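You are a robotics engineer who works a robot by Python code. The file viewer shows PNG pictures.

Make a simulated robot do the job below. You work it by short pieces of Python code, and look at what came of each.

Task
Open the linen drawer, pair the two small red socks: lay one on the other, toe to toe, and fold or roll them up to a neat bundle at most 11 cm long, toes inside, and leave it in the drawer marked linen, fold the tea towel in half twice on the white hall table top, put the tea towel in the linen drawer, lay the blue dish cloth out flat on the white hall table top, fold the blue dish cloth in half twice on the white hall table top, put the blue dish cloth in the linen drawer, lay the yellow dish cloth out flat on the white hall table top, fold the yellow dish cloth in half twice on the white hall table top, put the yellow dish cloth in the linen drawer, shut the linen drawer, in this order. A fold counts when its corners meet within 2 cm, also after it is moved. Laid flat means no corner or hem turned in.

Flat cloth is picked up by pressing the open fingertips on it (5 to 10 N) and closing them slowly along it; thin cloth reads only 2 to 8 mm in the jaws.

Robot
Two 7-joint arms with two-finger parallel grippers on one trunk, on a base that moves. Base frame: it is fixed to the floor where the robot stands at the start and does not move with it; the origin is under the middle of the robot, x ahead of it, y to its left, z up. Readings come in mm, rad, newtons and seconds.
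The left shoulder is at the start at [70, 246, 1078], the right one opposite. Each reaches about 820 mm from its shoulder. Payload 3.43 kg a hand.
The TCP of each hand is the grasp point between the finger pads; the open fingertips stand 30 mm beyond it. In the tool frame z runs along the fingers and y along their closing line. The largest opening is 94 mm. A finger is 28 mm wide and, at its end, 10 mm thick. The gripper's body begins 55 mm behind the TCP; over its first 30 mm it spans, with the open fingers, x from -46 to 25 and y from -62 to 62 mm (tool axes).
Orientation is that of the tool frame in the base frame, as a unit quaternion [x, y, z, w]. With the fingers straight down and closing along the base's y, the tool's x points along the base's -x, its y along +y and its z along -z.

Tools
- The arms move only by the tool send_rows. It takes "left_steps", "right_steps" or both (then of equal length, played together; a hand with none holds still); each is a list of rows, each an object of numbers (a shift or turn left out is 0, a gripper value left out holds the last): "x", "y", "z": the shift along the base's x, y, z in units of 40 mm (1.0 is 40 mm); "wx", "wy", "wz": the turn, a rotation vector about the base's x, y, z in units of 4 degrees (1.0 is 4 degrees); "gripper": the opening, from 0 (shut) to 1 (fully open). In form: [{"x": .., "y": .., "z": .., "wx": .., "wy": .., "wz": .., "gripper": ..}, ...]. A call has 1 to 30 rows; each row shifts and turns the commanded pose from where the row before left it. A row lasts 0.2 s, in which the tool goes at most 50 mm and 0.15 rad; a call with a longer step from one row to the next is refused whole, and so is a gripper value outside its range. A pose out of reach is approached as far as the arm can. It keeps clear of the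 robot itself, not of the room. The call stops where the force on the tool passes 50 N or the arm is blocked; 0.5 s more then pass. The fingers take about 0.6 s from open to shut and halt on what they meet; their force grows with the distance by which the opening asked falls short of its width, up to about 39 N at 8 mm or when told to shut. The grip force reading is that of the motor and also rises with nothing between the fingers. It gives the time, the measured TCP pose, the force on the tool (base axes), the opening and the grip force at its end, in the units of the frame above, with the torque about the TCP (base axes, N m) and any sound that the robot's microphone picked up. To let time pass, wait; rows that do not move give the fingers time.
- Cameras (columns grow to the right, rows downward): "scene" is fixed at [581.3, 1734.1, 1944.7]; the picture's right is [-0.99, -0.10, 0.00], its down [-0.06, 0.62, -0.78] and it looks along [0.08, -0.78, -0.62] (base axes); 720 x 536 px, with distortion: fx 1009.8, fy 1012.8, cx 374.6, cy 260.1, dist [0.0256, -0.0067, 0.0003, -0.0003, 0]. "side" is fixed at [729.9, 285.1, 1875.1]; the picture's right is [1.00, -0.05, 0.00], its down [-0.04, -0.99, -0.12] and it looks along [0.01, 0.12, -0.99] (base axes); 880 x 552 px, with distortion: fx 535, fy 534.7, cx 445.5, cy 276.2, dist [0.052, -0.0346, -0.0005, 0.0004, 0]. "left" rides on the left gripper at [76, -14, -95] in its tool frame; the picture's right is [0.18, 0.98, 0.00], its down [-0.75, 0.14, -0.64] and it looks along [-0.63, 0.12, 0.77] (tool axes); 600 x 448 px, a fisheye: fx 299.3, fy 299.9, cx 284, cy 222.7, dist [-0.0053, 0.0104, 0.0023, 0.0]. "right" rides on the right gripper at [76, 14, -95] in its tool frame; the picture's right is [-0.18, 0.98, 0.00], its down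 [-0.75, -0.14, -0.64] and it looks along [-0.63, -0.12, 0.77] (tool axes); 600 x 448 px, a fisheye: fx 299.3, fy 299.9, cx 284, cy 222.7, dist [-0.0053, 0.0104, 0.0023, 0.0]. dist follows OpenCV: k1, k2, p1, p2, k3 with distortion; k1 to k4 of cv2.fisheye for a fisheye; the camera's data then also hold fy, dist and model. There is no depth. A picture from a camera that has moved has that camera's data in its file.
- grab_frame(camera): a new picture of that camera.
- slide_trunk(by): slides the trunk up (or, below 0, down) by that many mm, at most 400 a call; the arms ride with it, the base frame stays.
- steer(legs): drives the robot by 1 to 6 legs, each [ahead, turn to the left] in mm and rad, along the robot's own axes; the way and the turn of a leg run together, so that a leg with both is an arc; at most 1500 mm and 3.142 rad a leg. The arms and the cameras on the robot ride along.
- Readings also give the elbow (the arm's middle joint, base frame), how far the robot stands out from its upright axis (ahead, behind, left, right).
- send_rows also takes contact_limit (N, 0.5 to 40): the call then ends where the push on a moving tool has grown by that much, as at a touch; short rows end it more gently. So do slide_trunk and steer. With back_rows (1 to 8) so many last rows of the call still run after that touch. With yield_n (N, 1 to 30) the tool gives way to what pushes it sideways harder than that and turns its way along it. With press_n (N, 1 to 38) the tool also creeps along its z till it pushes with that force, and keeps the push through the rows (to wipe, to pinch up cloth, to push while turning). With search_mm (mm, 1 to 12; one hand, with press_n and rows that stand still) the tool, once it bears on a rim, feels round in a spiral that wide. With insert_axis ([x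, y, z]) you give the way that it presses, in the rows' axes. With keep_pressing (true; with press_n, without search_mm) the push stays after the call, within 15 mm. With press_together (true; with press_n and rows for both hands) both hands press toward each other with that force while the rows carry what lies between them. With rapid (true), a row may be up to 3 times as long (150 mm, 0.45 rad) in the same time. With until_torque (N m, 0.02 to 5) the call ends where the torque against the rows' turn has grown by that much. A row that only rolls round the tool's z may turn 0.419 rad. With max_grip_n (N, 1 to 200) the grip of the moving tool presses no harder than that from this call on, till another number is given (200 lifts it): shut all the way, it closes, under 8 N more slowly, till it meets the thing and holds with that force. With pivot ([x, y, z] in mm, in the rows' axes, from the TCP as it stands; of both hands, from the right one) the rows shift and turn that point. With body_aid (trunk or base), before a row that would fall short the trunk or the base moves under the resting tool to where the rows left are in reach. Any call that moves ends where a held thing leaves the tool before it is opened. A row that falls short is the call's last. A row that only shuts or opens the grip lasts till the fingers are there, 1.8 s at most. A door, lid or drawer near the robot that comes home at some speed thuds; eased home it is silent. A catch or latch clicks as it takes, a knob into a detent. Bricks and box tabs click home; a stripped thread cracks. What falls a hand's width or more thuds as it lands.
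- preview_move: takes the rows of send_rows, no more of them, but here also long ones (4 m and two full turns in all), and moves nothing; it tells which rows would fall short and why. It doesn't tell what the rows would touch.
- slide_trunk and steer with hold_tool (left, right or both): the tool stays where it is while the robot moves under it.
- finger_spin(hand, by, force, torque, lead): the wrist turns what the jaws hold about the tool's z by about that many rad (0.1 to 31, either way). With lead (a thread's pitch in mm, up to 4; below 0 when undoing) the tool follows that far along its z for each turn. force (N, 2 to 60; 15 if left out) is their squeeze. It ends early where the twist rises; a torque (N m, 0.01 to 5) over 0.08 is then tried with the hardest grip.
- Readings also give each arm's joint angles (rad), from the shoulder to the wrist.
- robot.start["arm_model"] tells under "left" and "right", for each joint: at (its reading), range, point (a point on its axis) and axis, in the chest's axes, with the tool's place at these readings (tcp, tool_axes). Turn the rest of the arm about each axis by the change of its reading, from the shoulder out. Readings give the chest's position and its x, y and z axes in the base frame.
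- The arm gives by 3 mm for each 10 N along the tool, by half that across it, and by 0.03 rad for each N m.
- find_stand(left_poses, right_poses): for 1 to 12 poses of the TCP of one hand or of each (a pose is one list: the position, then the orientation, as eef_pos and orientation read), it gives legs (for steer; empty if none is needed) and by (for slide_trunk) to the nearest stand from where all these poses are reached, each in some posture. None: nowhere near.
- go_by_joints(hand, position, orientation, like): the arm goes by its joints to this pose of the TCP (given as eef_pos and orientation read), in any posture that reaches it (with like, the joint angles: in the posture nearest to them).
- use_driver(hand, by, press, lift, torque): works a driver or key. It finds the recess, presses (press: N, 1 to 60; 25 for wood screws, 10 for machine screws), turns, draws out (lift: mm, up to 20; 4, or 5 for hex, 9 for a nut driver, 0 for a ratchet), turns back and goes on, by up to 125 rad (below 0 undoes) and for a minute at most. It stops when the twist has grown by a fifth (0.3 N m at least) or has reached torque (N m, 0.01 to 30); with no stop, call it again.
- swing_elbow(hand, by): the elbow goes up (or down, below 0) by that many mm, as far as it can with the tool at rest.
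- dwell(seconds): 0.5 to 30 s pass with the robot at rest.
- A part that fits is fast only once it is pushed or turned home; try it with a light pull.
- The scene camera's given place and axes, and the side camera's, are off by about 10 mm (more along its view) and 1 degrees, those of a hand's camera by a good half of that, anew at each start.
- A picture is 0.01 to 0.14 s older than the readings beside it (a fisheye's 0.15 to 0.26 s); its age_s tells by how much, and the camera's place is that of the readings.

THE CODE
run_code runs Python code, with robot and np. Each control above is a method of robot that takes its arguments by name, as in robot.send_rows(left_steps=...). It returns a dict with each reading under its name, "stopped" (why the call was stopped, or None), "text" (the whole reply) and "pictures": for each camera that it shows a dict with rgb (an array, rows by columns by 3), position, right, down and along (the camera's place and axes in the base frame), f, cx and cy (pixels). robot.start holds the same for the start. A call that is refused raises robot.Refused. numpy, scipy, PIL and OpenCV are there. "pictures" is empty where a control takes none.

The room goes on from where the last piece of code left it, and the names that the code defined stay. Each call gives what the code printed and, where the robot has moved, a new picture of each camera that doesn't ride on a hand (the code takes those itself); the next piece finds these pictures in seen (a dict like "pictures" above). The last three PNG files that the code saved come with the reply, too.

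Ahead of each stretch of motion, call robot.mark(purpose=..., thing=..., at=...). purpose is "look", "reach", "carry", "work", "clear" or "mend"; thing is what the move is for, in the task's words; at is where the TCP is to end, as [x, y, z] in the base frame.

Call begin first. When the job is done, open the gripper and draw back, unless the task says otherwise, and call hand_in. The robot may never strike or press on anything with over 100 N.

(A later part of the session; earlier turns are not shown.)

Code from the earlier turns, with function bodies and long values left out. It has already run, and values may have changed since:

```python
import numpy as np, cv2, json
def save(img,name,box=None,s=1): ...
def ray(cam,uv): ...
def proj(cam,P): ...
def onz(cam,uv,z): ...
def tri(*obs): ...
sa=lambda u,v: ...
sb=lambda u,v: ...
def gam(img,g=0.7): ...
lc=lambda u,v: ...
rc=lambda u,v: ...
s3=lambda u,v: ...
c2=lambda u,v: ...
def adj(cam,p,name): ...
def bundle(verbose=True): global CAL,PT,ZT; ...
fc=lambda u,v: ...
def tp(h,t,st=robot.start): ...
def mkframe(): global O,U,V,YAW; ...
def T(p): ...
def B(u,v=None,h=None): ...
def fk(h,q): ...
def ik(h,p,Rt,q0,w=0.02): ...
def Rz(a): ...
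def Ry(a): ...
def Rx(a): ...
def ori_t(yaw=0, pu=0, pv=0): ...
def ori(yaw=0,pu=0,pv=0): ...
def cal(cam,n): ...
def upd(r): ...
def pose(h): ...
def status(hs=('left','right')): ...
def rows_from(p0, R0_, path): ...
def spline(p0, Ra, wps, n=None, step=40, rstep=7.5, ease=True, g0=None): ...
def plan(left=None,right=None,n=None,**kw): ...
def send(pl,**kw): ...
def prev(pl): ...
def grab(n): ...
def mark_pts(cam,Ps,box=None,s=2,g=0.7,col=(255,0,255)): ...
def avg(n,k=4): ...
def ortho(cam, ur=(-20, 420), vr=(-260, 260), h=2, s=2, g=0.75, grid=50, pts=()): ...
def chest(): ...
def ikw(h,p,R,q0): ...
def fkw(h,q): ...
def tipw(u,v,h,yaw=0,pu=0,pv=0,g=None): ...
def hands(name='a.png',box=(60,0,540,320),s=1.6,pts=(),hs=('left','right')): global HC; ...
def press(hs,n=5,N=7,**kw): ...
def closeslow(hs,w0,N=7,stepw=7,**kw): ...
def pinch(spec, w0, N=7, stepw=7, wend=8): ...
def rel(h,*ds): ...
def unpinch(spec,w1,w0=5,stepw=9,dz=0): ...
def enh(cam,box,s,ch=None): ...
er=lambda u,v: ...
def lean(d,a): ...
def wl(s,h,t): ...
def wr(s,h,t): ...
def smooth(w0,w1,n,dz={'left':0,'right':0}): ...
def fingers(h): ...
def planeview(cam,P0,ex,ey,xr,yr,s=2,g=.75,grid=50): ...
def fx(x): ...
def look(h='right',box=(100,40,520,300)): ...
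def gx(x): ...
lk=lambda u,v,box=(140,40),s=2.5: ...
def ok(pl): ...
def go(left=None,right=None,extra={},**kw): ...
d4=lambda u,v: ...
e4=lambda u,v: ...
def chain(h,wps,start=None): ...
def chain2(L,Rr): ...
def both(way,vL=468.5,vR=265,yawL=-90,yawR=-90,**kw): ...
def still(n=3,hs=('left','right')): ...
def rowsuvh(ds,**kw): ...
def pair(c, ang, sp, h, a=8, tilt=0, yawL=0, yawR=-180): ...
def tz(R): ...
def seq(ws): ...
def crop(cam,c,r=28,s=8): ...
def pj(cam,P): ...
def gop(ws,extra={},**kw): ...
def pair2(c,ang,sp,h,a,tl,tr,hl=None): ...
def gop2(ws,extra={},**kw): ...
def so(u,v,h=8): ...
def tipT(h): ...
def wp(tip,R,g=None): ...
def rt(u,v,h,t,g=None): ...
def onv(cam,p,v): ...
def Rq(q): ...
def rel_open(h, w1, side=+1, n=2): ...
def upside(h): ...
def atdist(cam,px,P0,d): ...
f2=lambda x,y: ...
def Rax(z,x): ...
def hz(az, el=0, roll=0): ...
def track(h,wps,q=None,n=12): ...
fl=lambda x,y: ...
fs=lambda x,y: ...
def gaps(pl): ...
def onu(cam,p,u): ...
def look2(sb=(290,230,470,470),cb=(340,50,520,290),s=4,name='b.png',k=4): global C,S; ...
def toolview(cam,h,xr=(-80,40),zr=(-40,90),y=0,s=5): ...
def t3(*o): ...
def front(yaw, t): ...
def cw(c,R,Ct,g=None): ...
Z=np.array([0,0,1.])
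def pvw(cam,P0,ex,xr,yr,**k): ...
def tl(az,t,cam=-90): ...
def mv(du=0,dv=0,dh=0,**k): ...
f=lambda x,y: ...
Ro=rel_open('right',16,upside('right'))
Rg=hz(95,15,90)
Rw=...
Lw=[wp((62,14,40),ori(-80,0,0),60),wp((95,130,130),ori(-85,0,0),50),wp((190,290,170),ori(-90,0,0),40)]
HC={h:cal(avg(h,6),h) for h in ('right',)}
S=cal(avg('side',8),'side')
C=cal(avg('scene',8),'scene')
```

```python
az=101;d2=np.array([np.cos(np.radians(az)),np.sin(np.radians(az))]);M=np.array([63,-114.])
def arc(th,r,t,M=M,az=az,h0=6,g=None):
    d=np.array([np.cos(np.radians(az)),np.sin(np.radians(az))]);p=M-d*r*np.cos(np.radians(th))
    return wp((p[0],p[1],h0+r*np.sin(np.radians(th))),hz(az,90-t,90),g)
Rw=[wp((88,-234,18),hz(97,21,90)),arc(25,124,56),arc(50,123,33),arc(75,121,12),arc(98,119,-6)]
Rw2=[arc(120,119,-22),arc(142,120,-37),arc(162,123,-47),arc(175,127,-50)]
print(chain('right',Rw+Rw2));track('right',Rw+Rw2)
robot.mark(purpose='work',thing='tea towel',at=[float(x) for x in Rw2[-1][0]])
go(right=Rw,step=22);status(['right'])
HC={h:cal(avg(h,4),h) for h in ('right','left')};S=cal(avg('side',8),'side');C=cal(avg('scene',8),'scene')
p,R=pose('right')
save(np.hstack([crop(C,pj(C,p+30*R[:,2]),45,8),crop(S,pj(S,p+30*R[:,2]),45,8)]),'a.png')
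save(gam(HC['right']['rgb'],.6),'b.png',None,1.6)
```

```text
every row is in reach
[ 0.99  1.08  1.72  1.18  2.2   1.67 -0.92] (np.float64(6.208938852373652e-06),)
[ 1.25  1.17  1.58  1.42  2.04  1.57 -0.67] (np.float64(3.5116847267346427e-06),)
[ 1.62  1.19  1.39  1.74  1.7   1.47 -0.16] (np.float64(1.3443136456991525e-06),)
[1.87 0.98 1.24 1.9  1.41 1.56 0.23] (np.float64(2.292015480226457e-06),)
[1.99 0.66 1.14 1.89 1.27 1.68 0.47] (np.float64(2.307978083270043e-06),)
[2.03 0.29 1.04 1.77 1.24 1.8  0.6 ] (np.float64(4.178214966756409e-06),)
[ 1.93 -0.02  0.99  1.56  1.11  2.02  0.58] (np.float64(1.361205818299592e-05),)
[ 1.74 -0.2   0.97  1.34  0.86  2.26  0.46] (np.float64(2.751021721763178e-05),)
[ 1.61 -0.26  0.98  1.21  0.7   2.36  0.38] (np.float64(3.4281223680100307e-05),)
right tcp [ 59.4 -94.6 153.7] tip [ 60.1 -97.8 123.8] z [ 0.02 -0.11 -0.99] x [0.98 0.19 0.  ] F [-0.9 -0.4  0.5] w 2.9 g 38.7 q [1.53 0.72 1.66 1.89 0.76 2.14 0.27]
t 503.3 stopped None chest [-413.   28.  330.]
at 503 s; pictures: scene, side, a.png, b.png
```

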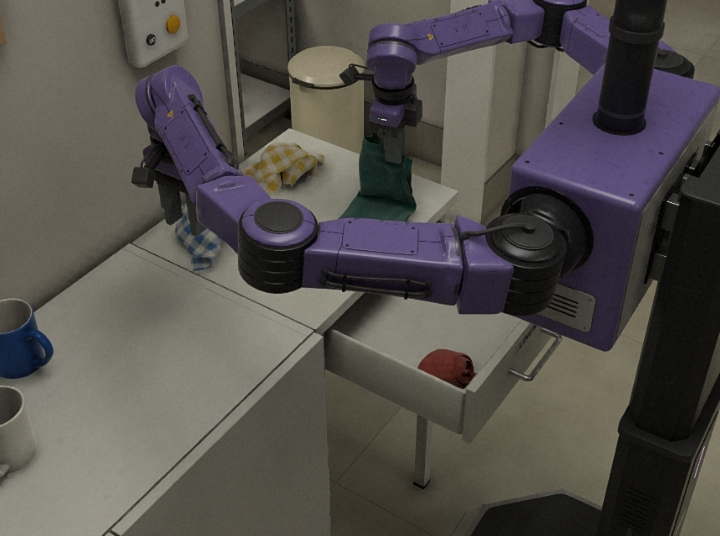

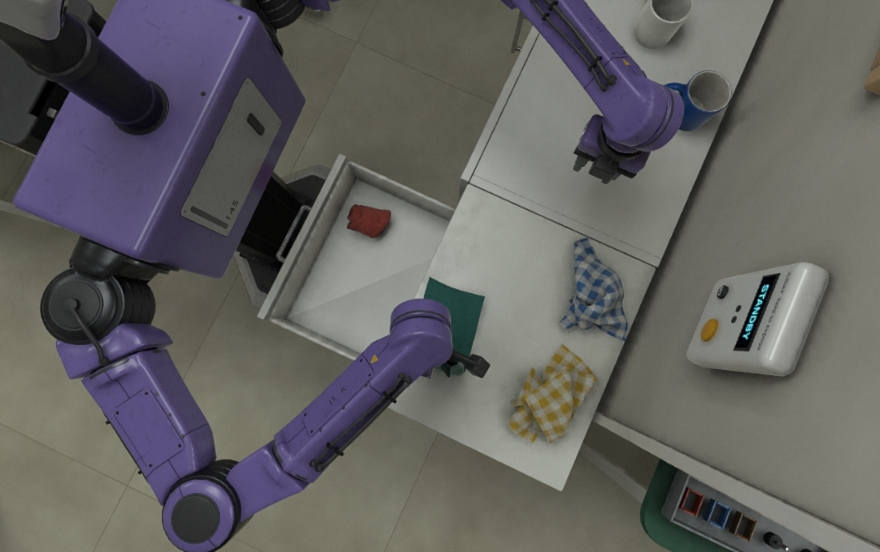

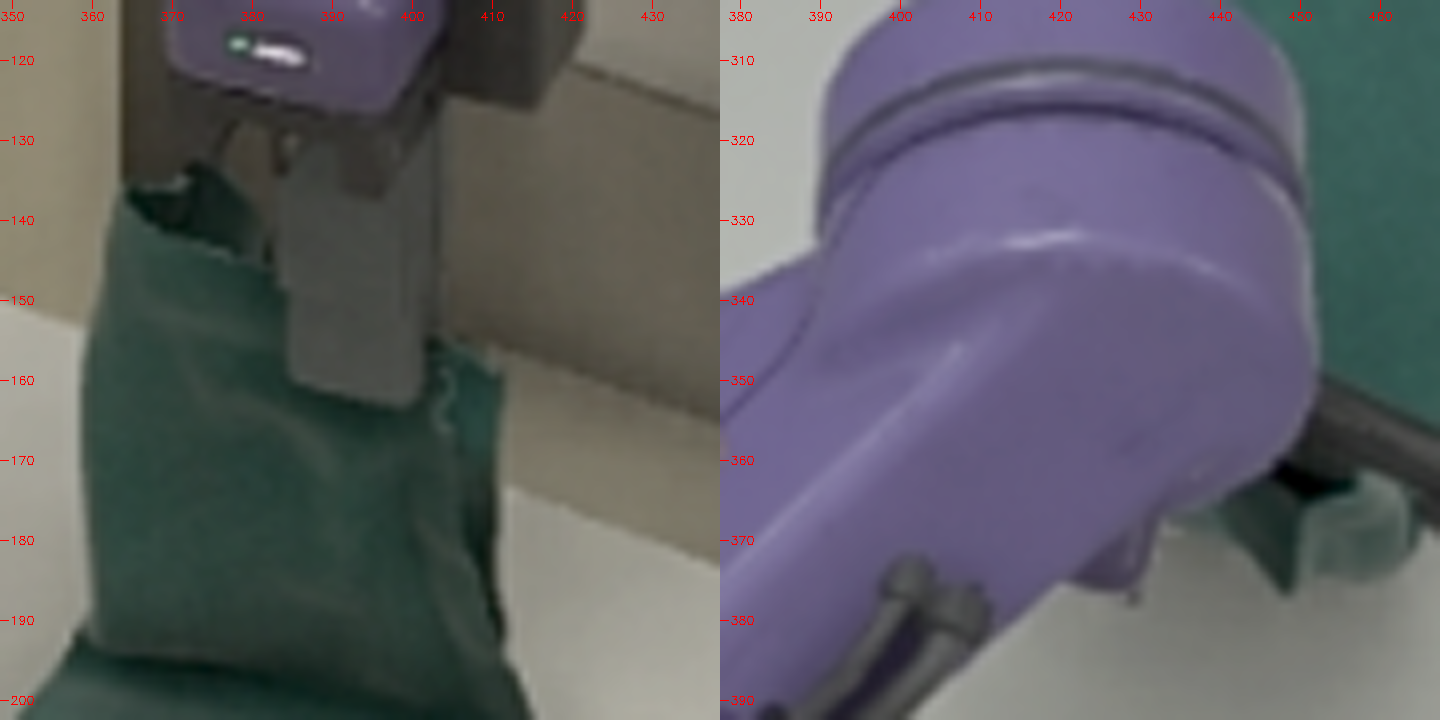

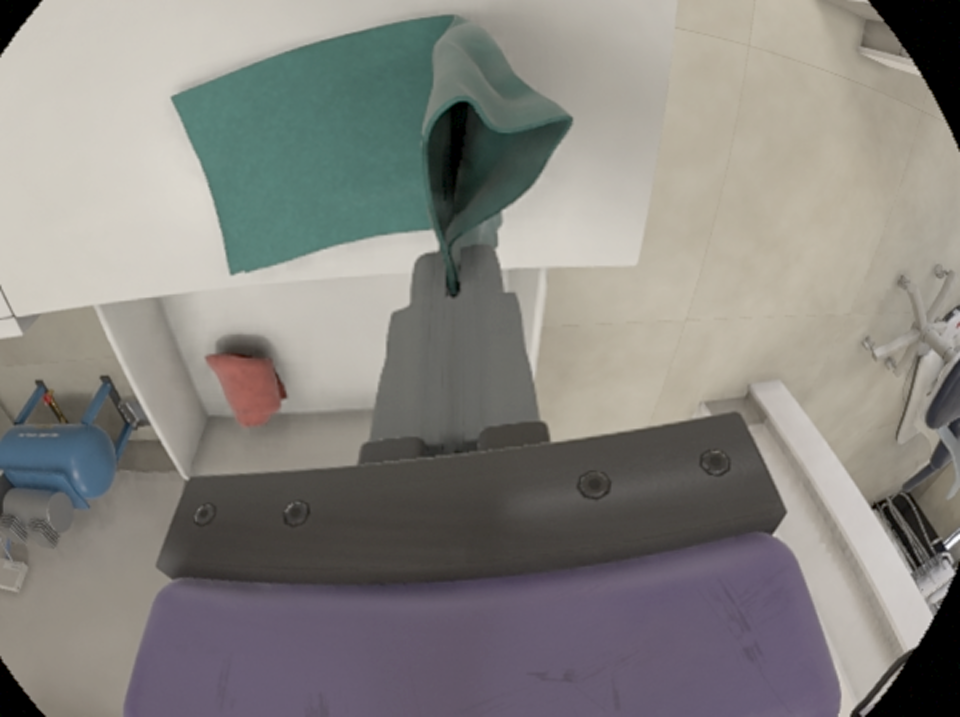

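```python
status()
HC={h:cal(avg(h,5),h) for h in ('right','left')};S=cal(avg('side',8),'side');C=cal(avg('scene',10),'scene')
p,R=pose('right')
save(np.hstack([toolview(C,'right',(-70,80),(-20,160),0,5)[::-1,::-1].copy(),cv2.resize(crop(C,(405,165),20,18),(900,900))]),'a.png')
c=HC['right']
save(np.hstack([crop(c,(150,160),25,12),crop(c,(295,150),25,12)]),'b.png')
```

```text
left tcp [190.4 290.6 196.7] tip [190.4 290.7 166.7] z [ 0.  0. -1.] x [-0.01  1.    0.  ] F [ 0.  -0.9 -0.9] w 40.0 g 0.1 q [ 1.68  0.65  1.57  1.22 -0.83 -2.04 -0.34]
right tcp [ 59.4 -94.6 153.7] tip [ 60.1 -97.8 123.8] z [ 0.02 -0.11 -0.99] x [0.98 0.19 0.  ] F [-0.9 -0.4  0.5] w 2.9 g 38.7 q [1.53 0.72 1.66 1.89 0.76 2.14 0.27]
t 503.3 stopped None chest [-413.   28.  330.]
at 503 s; pictures: a.png, b.png
```

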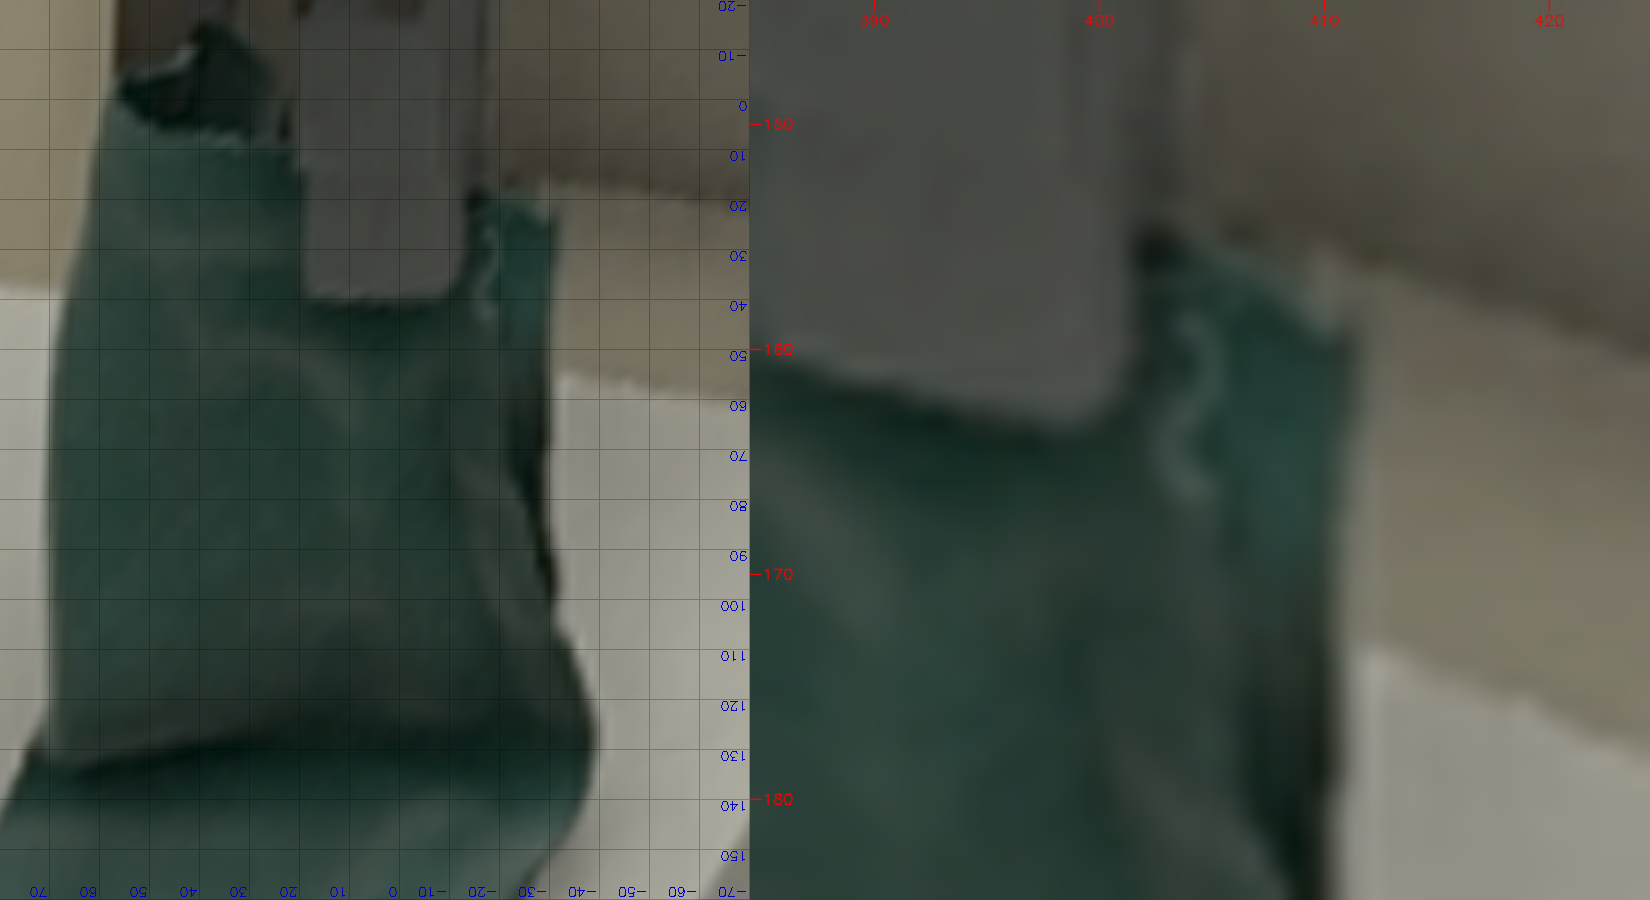

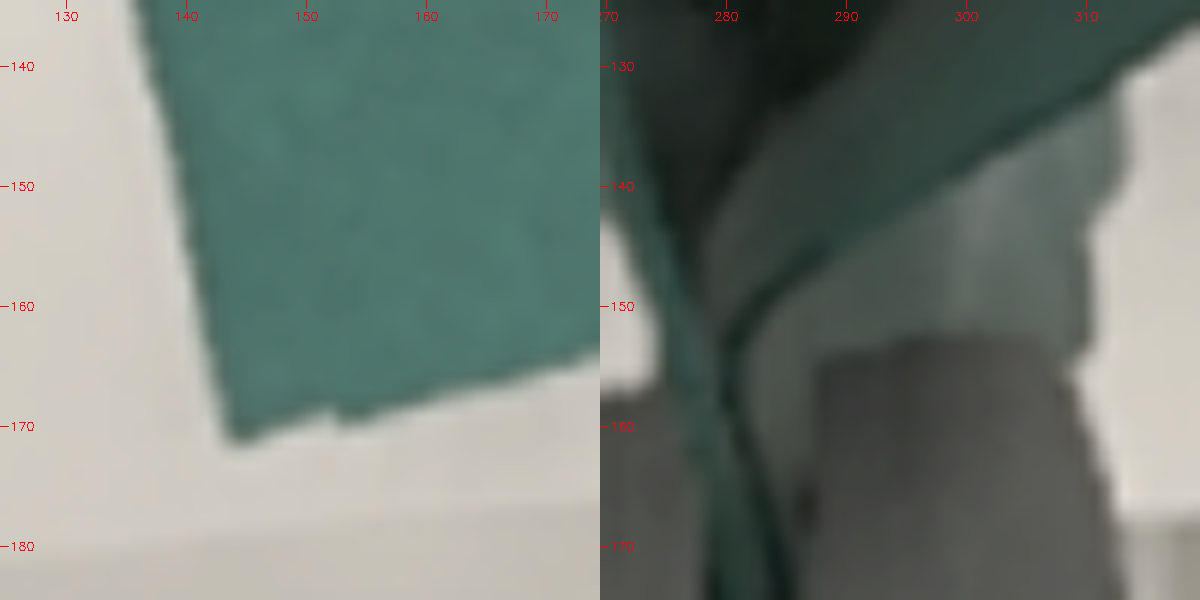

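```python
Rw2=[arc(120,119,-22),arc(142,121,-37),arc(164,124,-47)]
go(right=Rw2,step=22);status(['right'])
HC={h:cal(avg(h,4),h) for h in ('right','left')};S=cal(avg('side',8),'side');C=cal(avg('scene',4),'scene')
save(ortho(S,(-30,190),(-170,90),h=8,s=4,grid=20),'a.png')
save(gam(HC['right']['rgb'],.6),'b.png',None,1.6)
```

```text
right tcp [35.9 25.  60.8] tip [40.   3.5 40.2] z [ 0.14 -0.72 -0.69] x [0.98 0.19 0.01] F [-1.1 -2.3  3.4] w 2.9 g 38.7 q [ 1.62 -0.14  1.11  1.33  0.55  2.46  0.33]
t 505.8 stopped None chest [-413.   28.  330.]
at 506 s; pictures: scene, side, a.png, b.png
```

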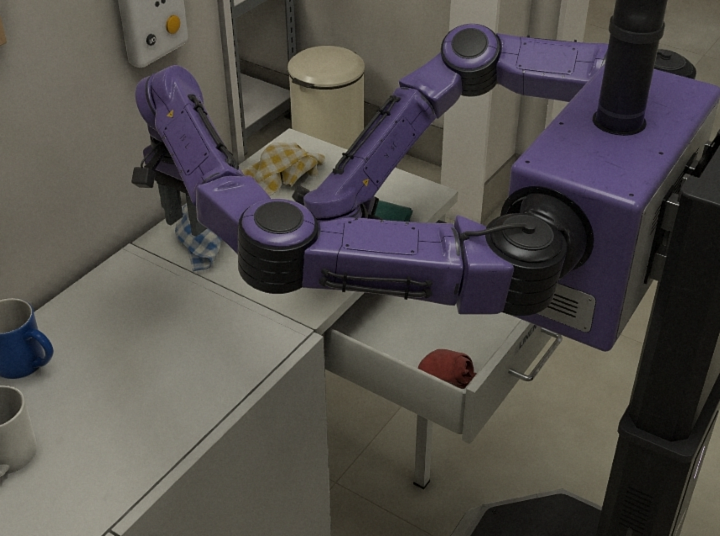

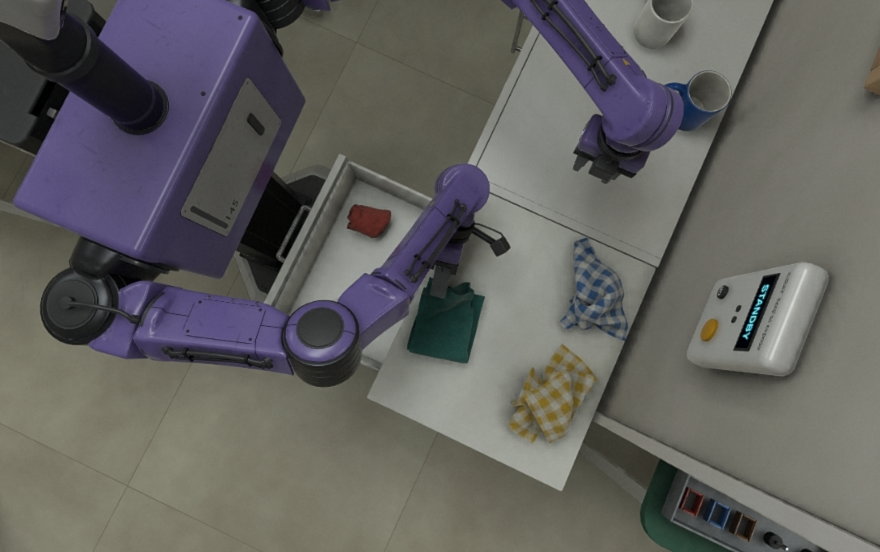

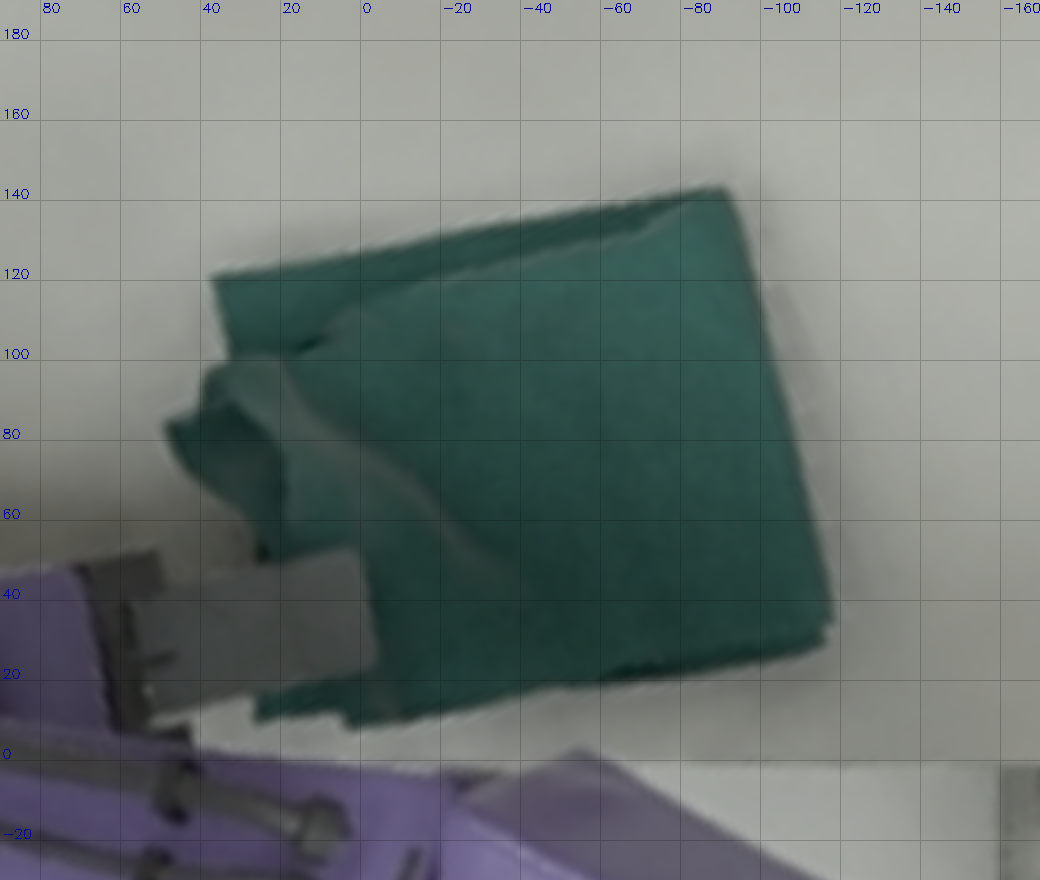

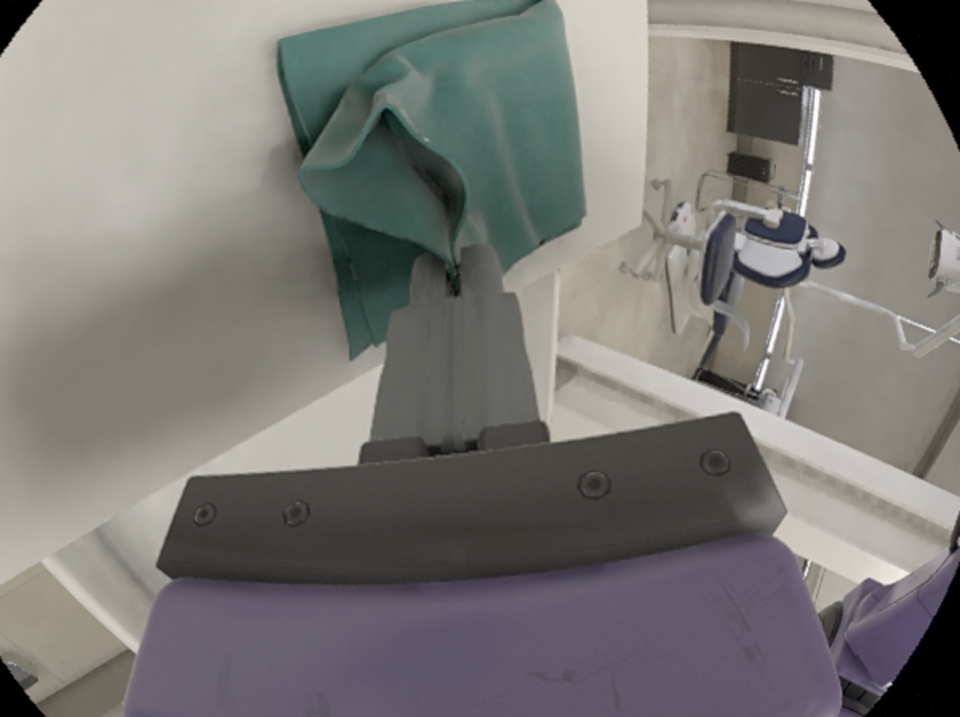

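```python
Rw=[wp((41,6,30),hz(92,138,90)),wp((41,8,19.5),hz(83,140,90))]
go(right=Rw,n=7);status(['right'])
HC={h:cal(avg(h,4),h) for h in ('right','left')};S=cal(avg('side',8),'side');C=cal(avg('scene',4),'scene')
save(ortho(S,(-30,190),(-170,90),h=12,s=4,grid=20),'a.png')
save(gam(HC['right']['rgb'],.6),'b.png',(100,0,450,260),3)
```

```text
right tcp [43.7 30.8 38.5] tip [40.9  8.  19.2] z [-0.09 -0.76 -0.64] x [ 0.99 -0.12 -0.  ] F [-1.3 -1.9  3.6] w 2.9 g 38.9 q [ 1.52 -0.28  1.02  0.96  0.62  2.58  0.3 ]
t 507.7 stopped None chest [-413.   28.  330.]
at 508 s; pictures: scene, side, a.png, b.png
```

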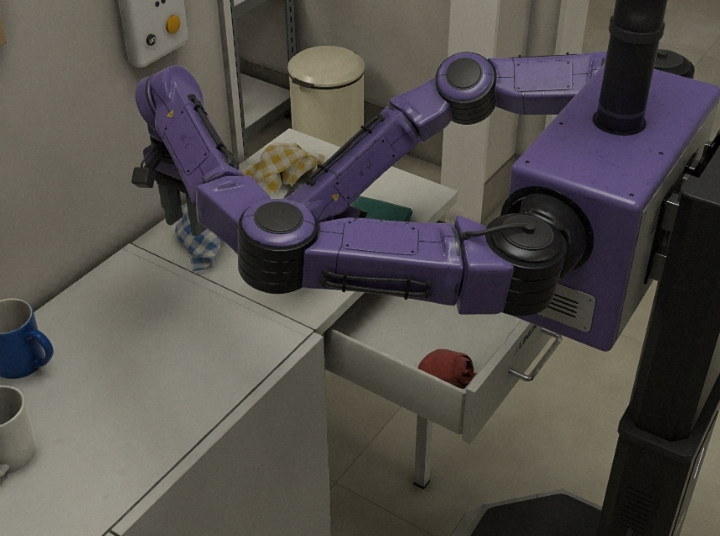

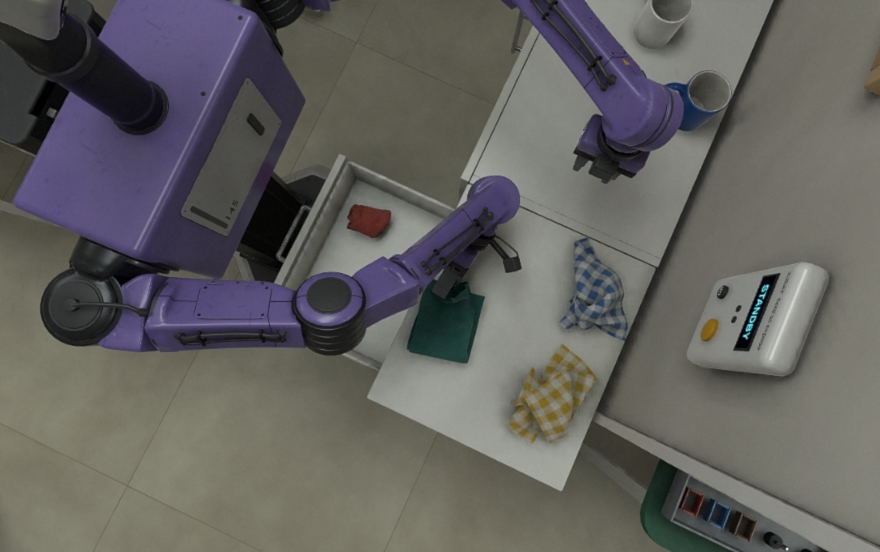

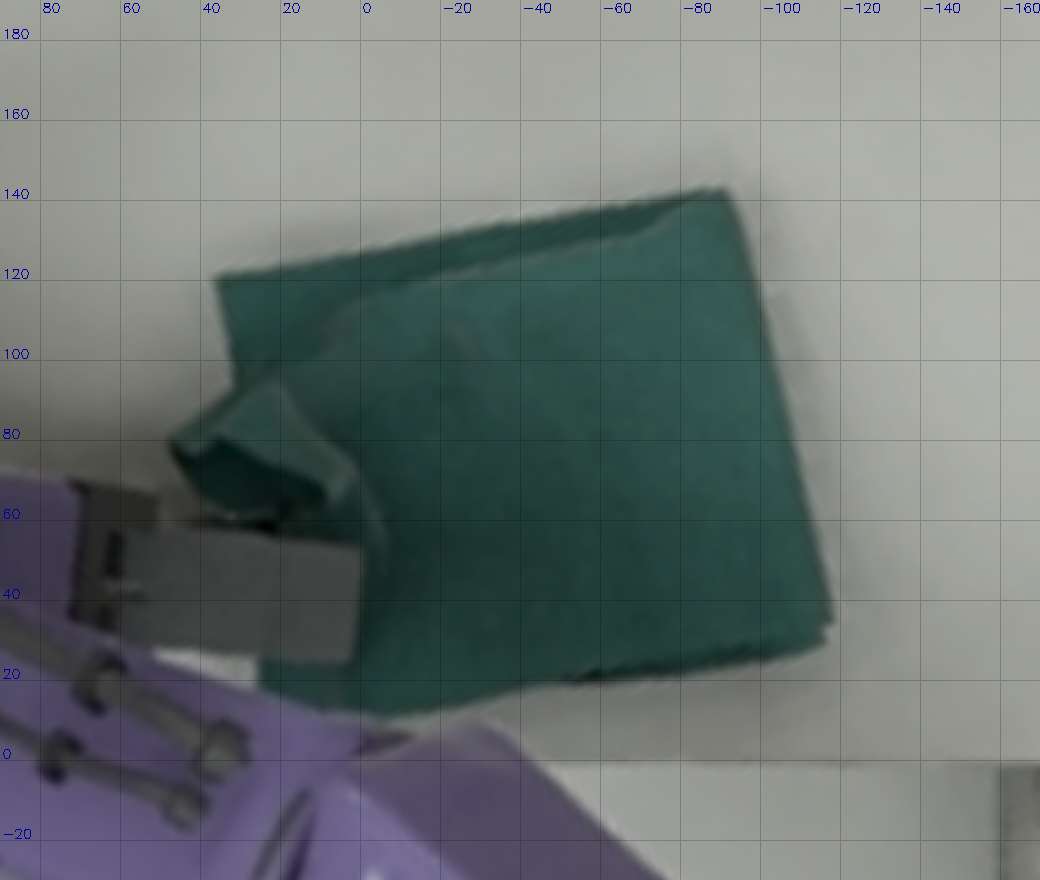

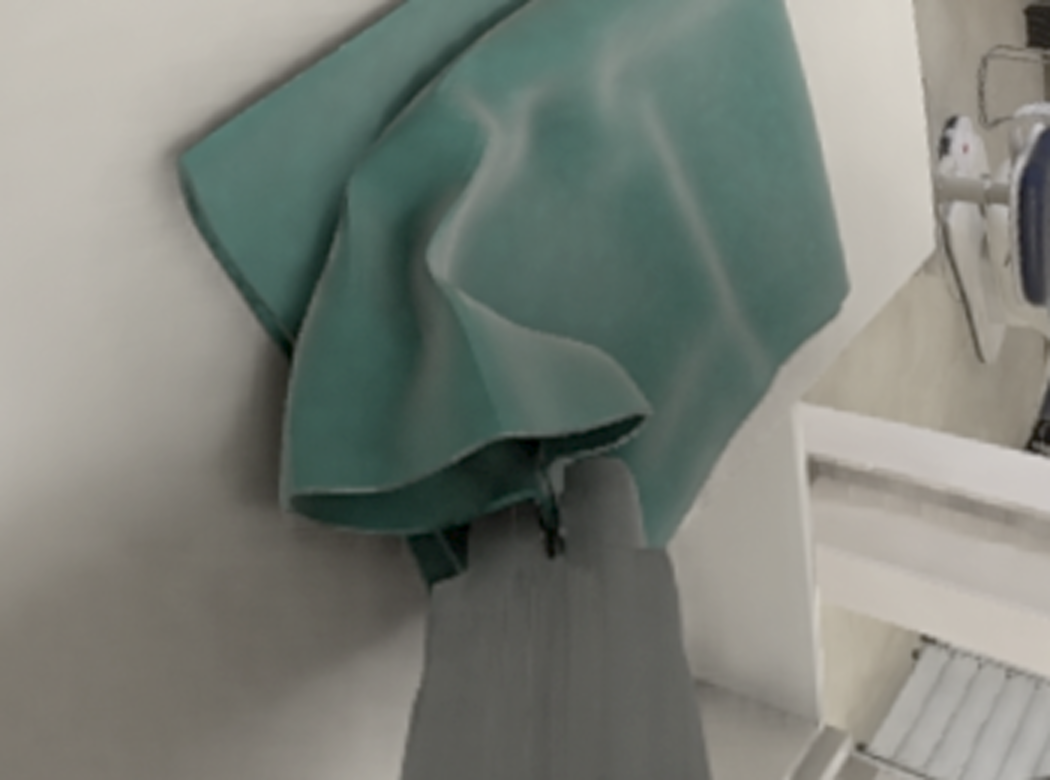

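```python
Rw=[wp((42,10,24),hz(95,139,90)),wp((42,15,21),hz(108,140,90))]
go(right=Rw,n=8);status(['right'])
HC={h:cal(avg(h,4),h) for h in ('right','left')};S=cal(avg('side',8),'side');C=cal(avg('scene',4),'scene')
save(ortho(S,(-30,190),(-170,90),h=12,s=4,grid=20),'a.png')
save(gam(HC['right']['rgb'],.6),'b.png',(100,0,450,260),3)
```

```text
right tcp [35.  37.3 40.5] tip [42.  15.4 21.2] z [ 0.23 -0.73 -0.64] x [ 0.95  0.31 -0.  ] F [-0.9 -1.6  3.6] w 2.9 g 38.8 q [ 1.58 -0.22  1.06  1.29  0.49  2.44  0.27]
t 509.8 stopped None chest [-413.   28.  329.]
at 510 s; pictures: scene, side, a.png, b.png
```

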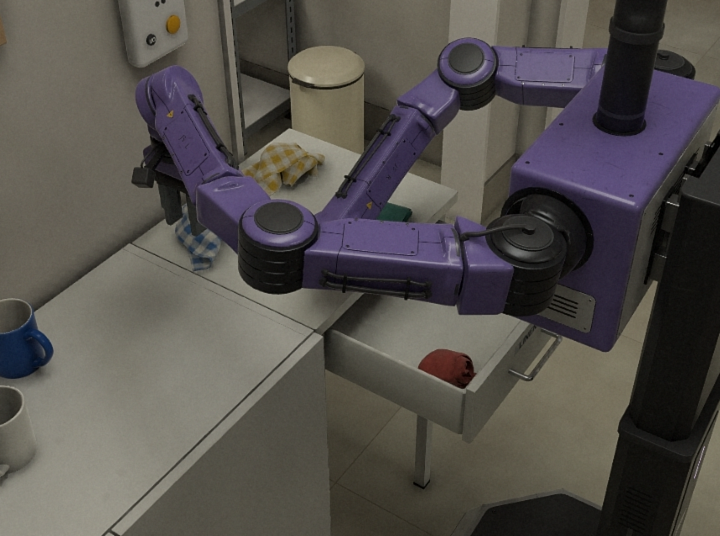

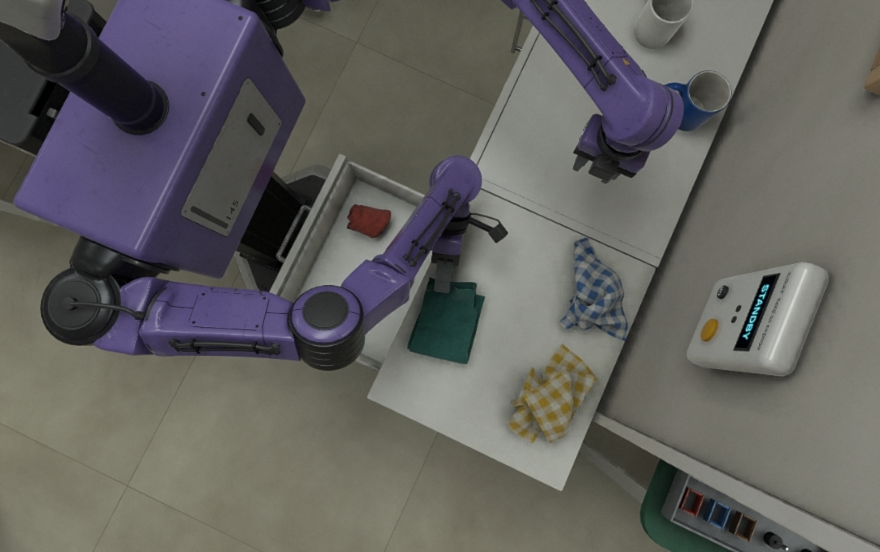

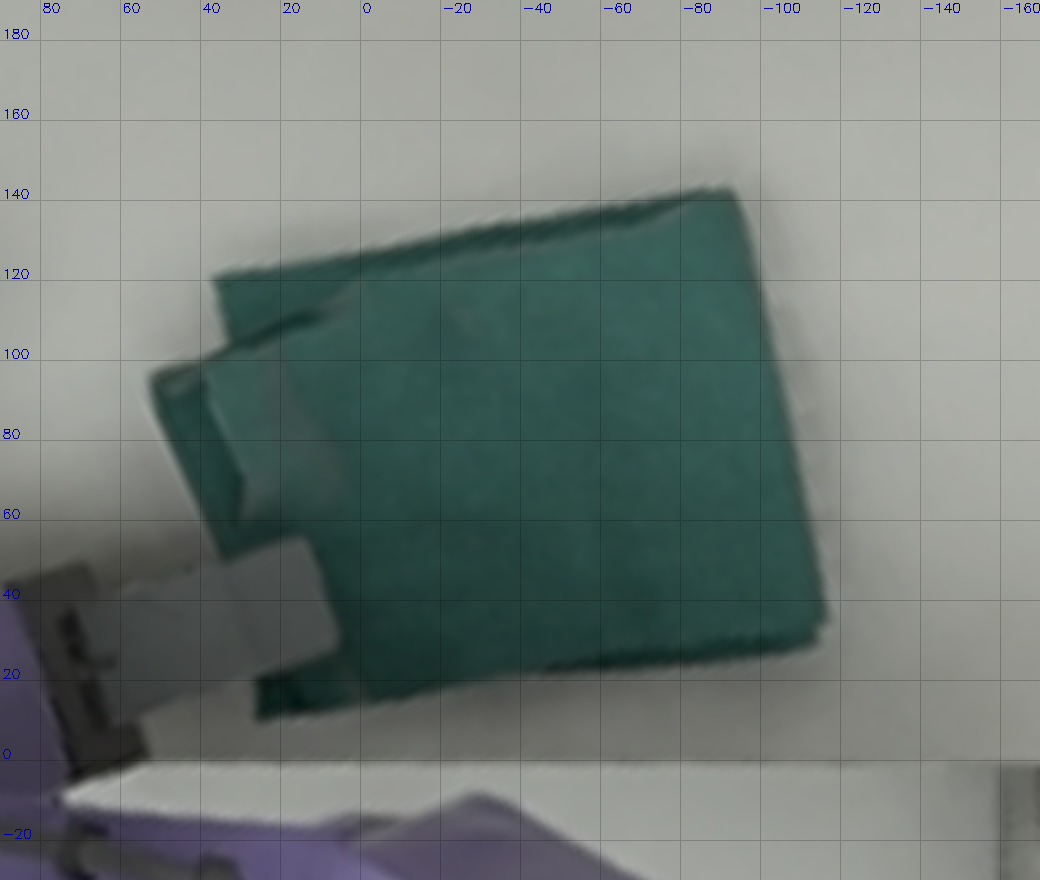

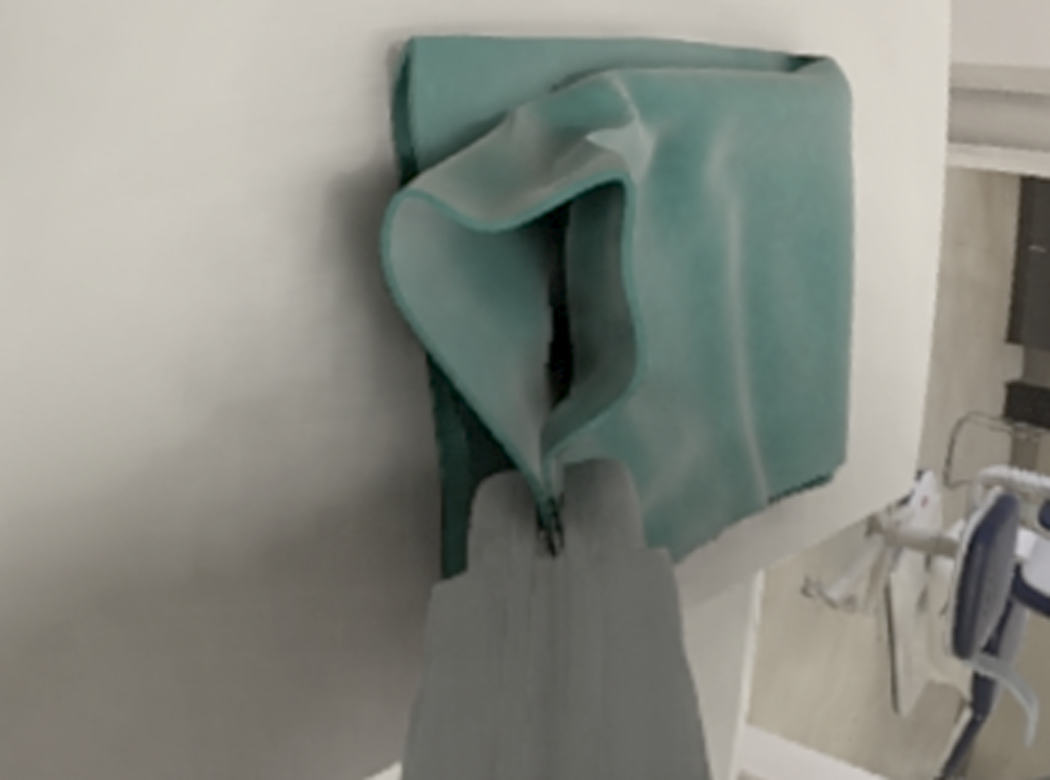

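```python
Rw=[wp((26,62,75),hz(110,130,90),24),wp((45,55,85),ori(-130,0,-18),20),wp((50,20,75),ori(-82,0,0),16)]
print(chain('right',Rw))
robot.mark(purpose='clear',thing='tea towel',at=[float(x) for x in Rw[-1][0]])
Ro=rel_open('right',20,upside('right'))
send({'right_steps':rows_from(*pose('right'),Ro+[Ro[-1]])})
p,R=pose('right')
go(right=[(p-16*R[:,2]+3*Z*0,R,20),(p-38*R[:,2],R,22)],step=12);status(['right'])
HC={h:cal(avg(h,4),h) for h in ('right','left')};S=cal(avg('side',8),'side');C=cal(avg('scene',4),'scene')
save(ortho(S,(-30,190),(-170,90),h=12,s=4,grid=20),'a.png')
save(gam(HC['right']['rgb'],.6),'b.png',(100,0,450,260),3)
```

```text
every row is in reach
right tcp [28.5 59.9 71.1] tip [35.5 38.  51.8] z [ 0.23 -0.73 -0.64] x [ 0.95  0.31 -0.  ] F [-1.  -2.6  2.8] w 22.7 g 0.1 q [ 1.65 -0.28  1.08  1.26  0.53  2.5   0.22]
t 511.7 stopped None chest [-413.   29.  329.]
at 512 s; pictures: scene, side, a.png, b.png
```

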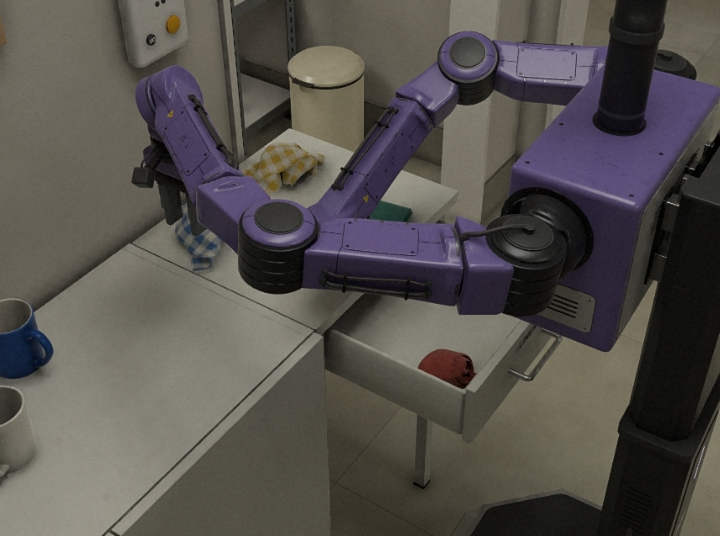

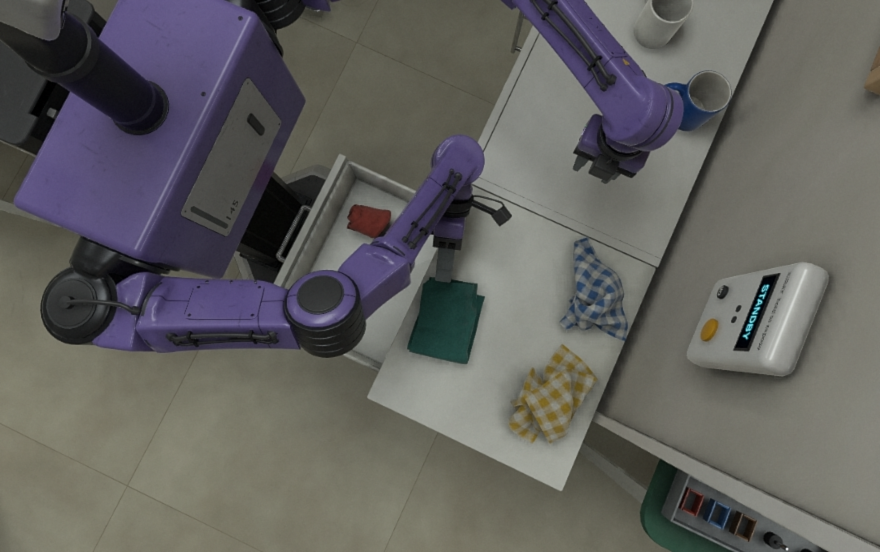

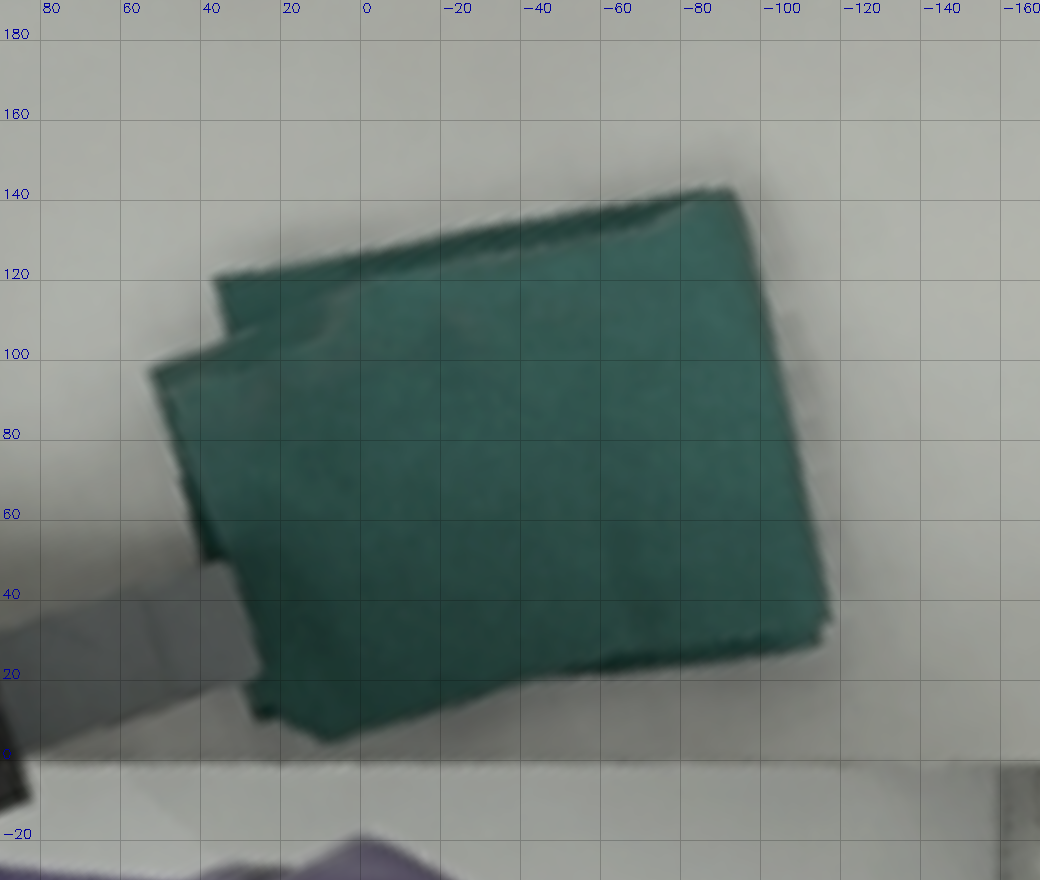

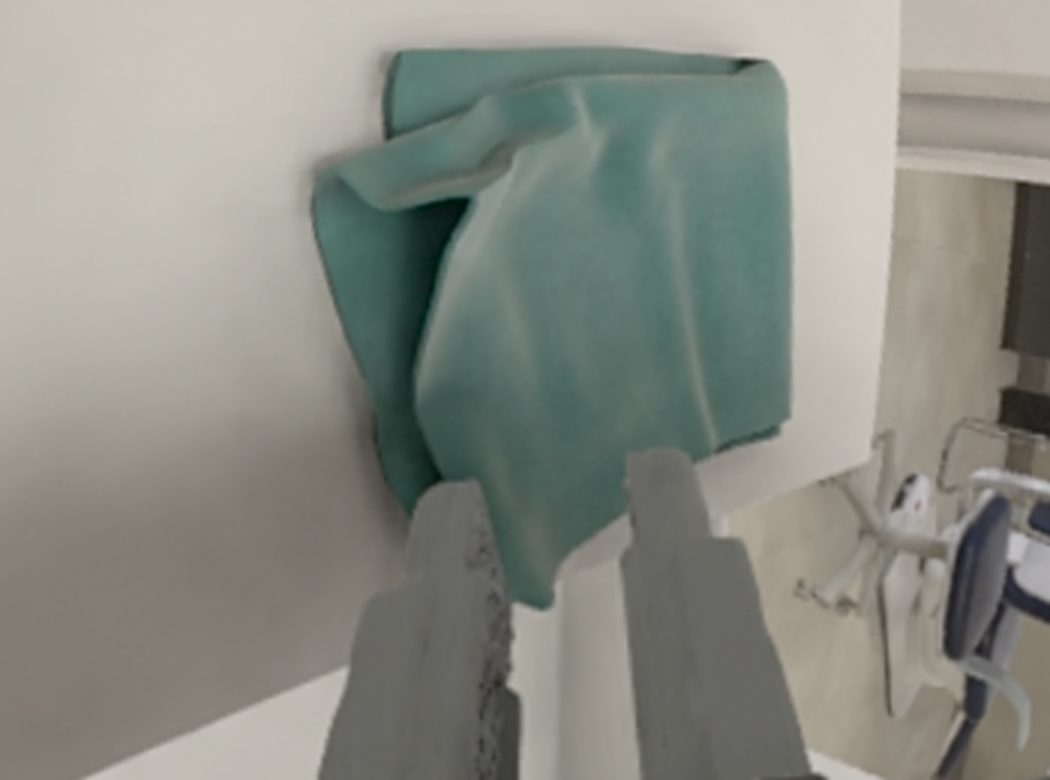

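```python
HR1=HC['right'];S1=S
Rw=[wp((42,45,70),ori(-125,0,-25),20),wp((45,5,62),ori(-80,0,0),16)]
robot.mark(purpose='reach',thing='tea towel',at=[float(x) for x in Rw[-1][0]])
go(right=Rw);status(['right'])
HC={h:cal(avg(h,6),h) for h in ('right','left')};S=cal(avg('side',8),'side');C=cal(avg('scene',4),'scene')
save(gam(HC['right']['rgb'],.6),'b.png',(150,40,480,260),4)
```

```text
right tcp [45.   4.8 92.7] tip [45.   4.9 62.7] z [ 0.  0. -1.] x [-0.17  0.98  0.  ] F [-0.1  0.7  0.5] w 15.8 g 0.0 q [ 1.52  0.48  1.5   1.78  0.94  1.79 -0.96]
t 515.3 stopped None chest [-413.   28.  329.]
at 515 s; pictures: scene, side, b.png
```

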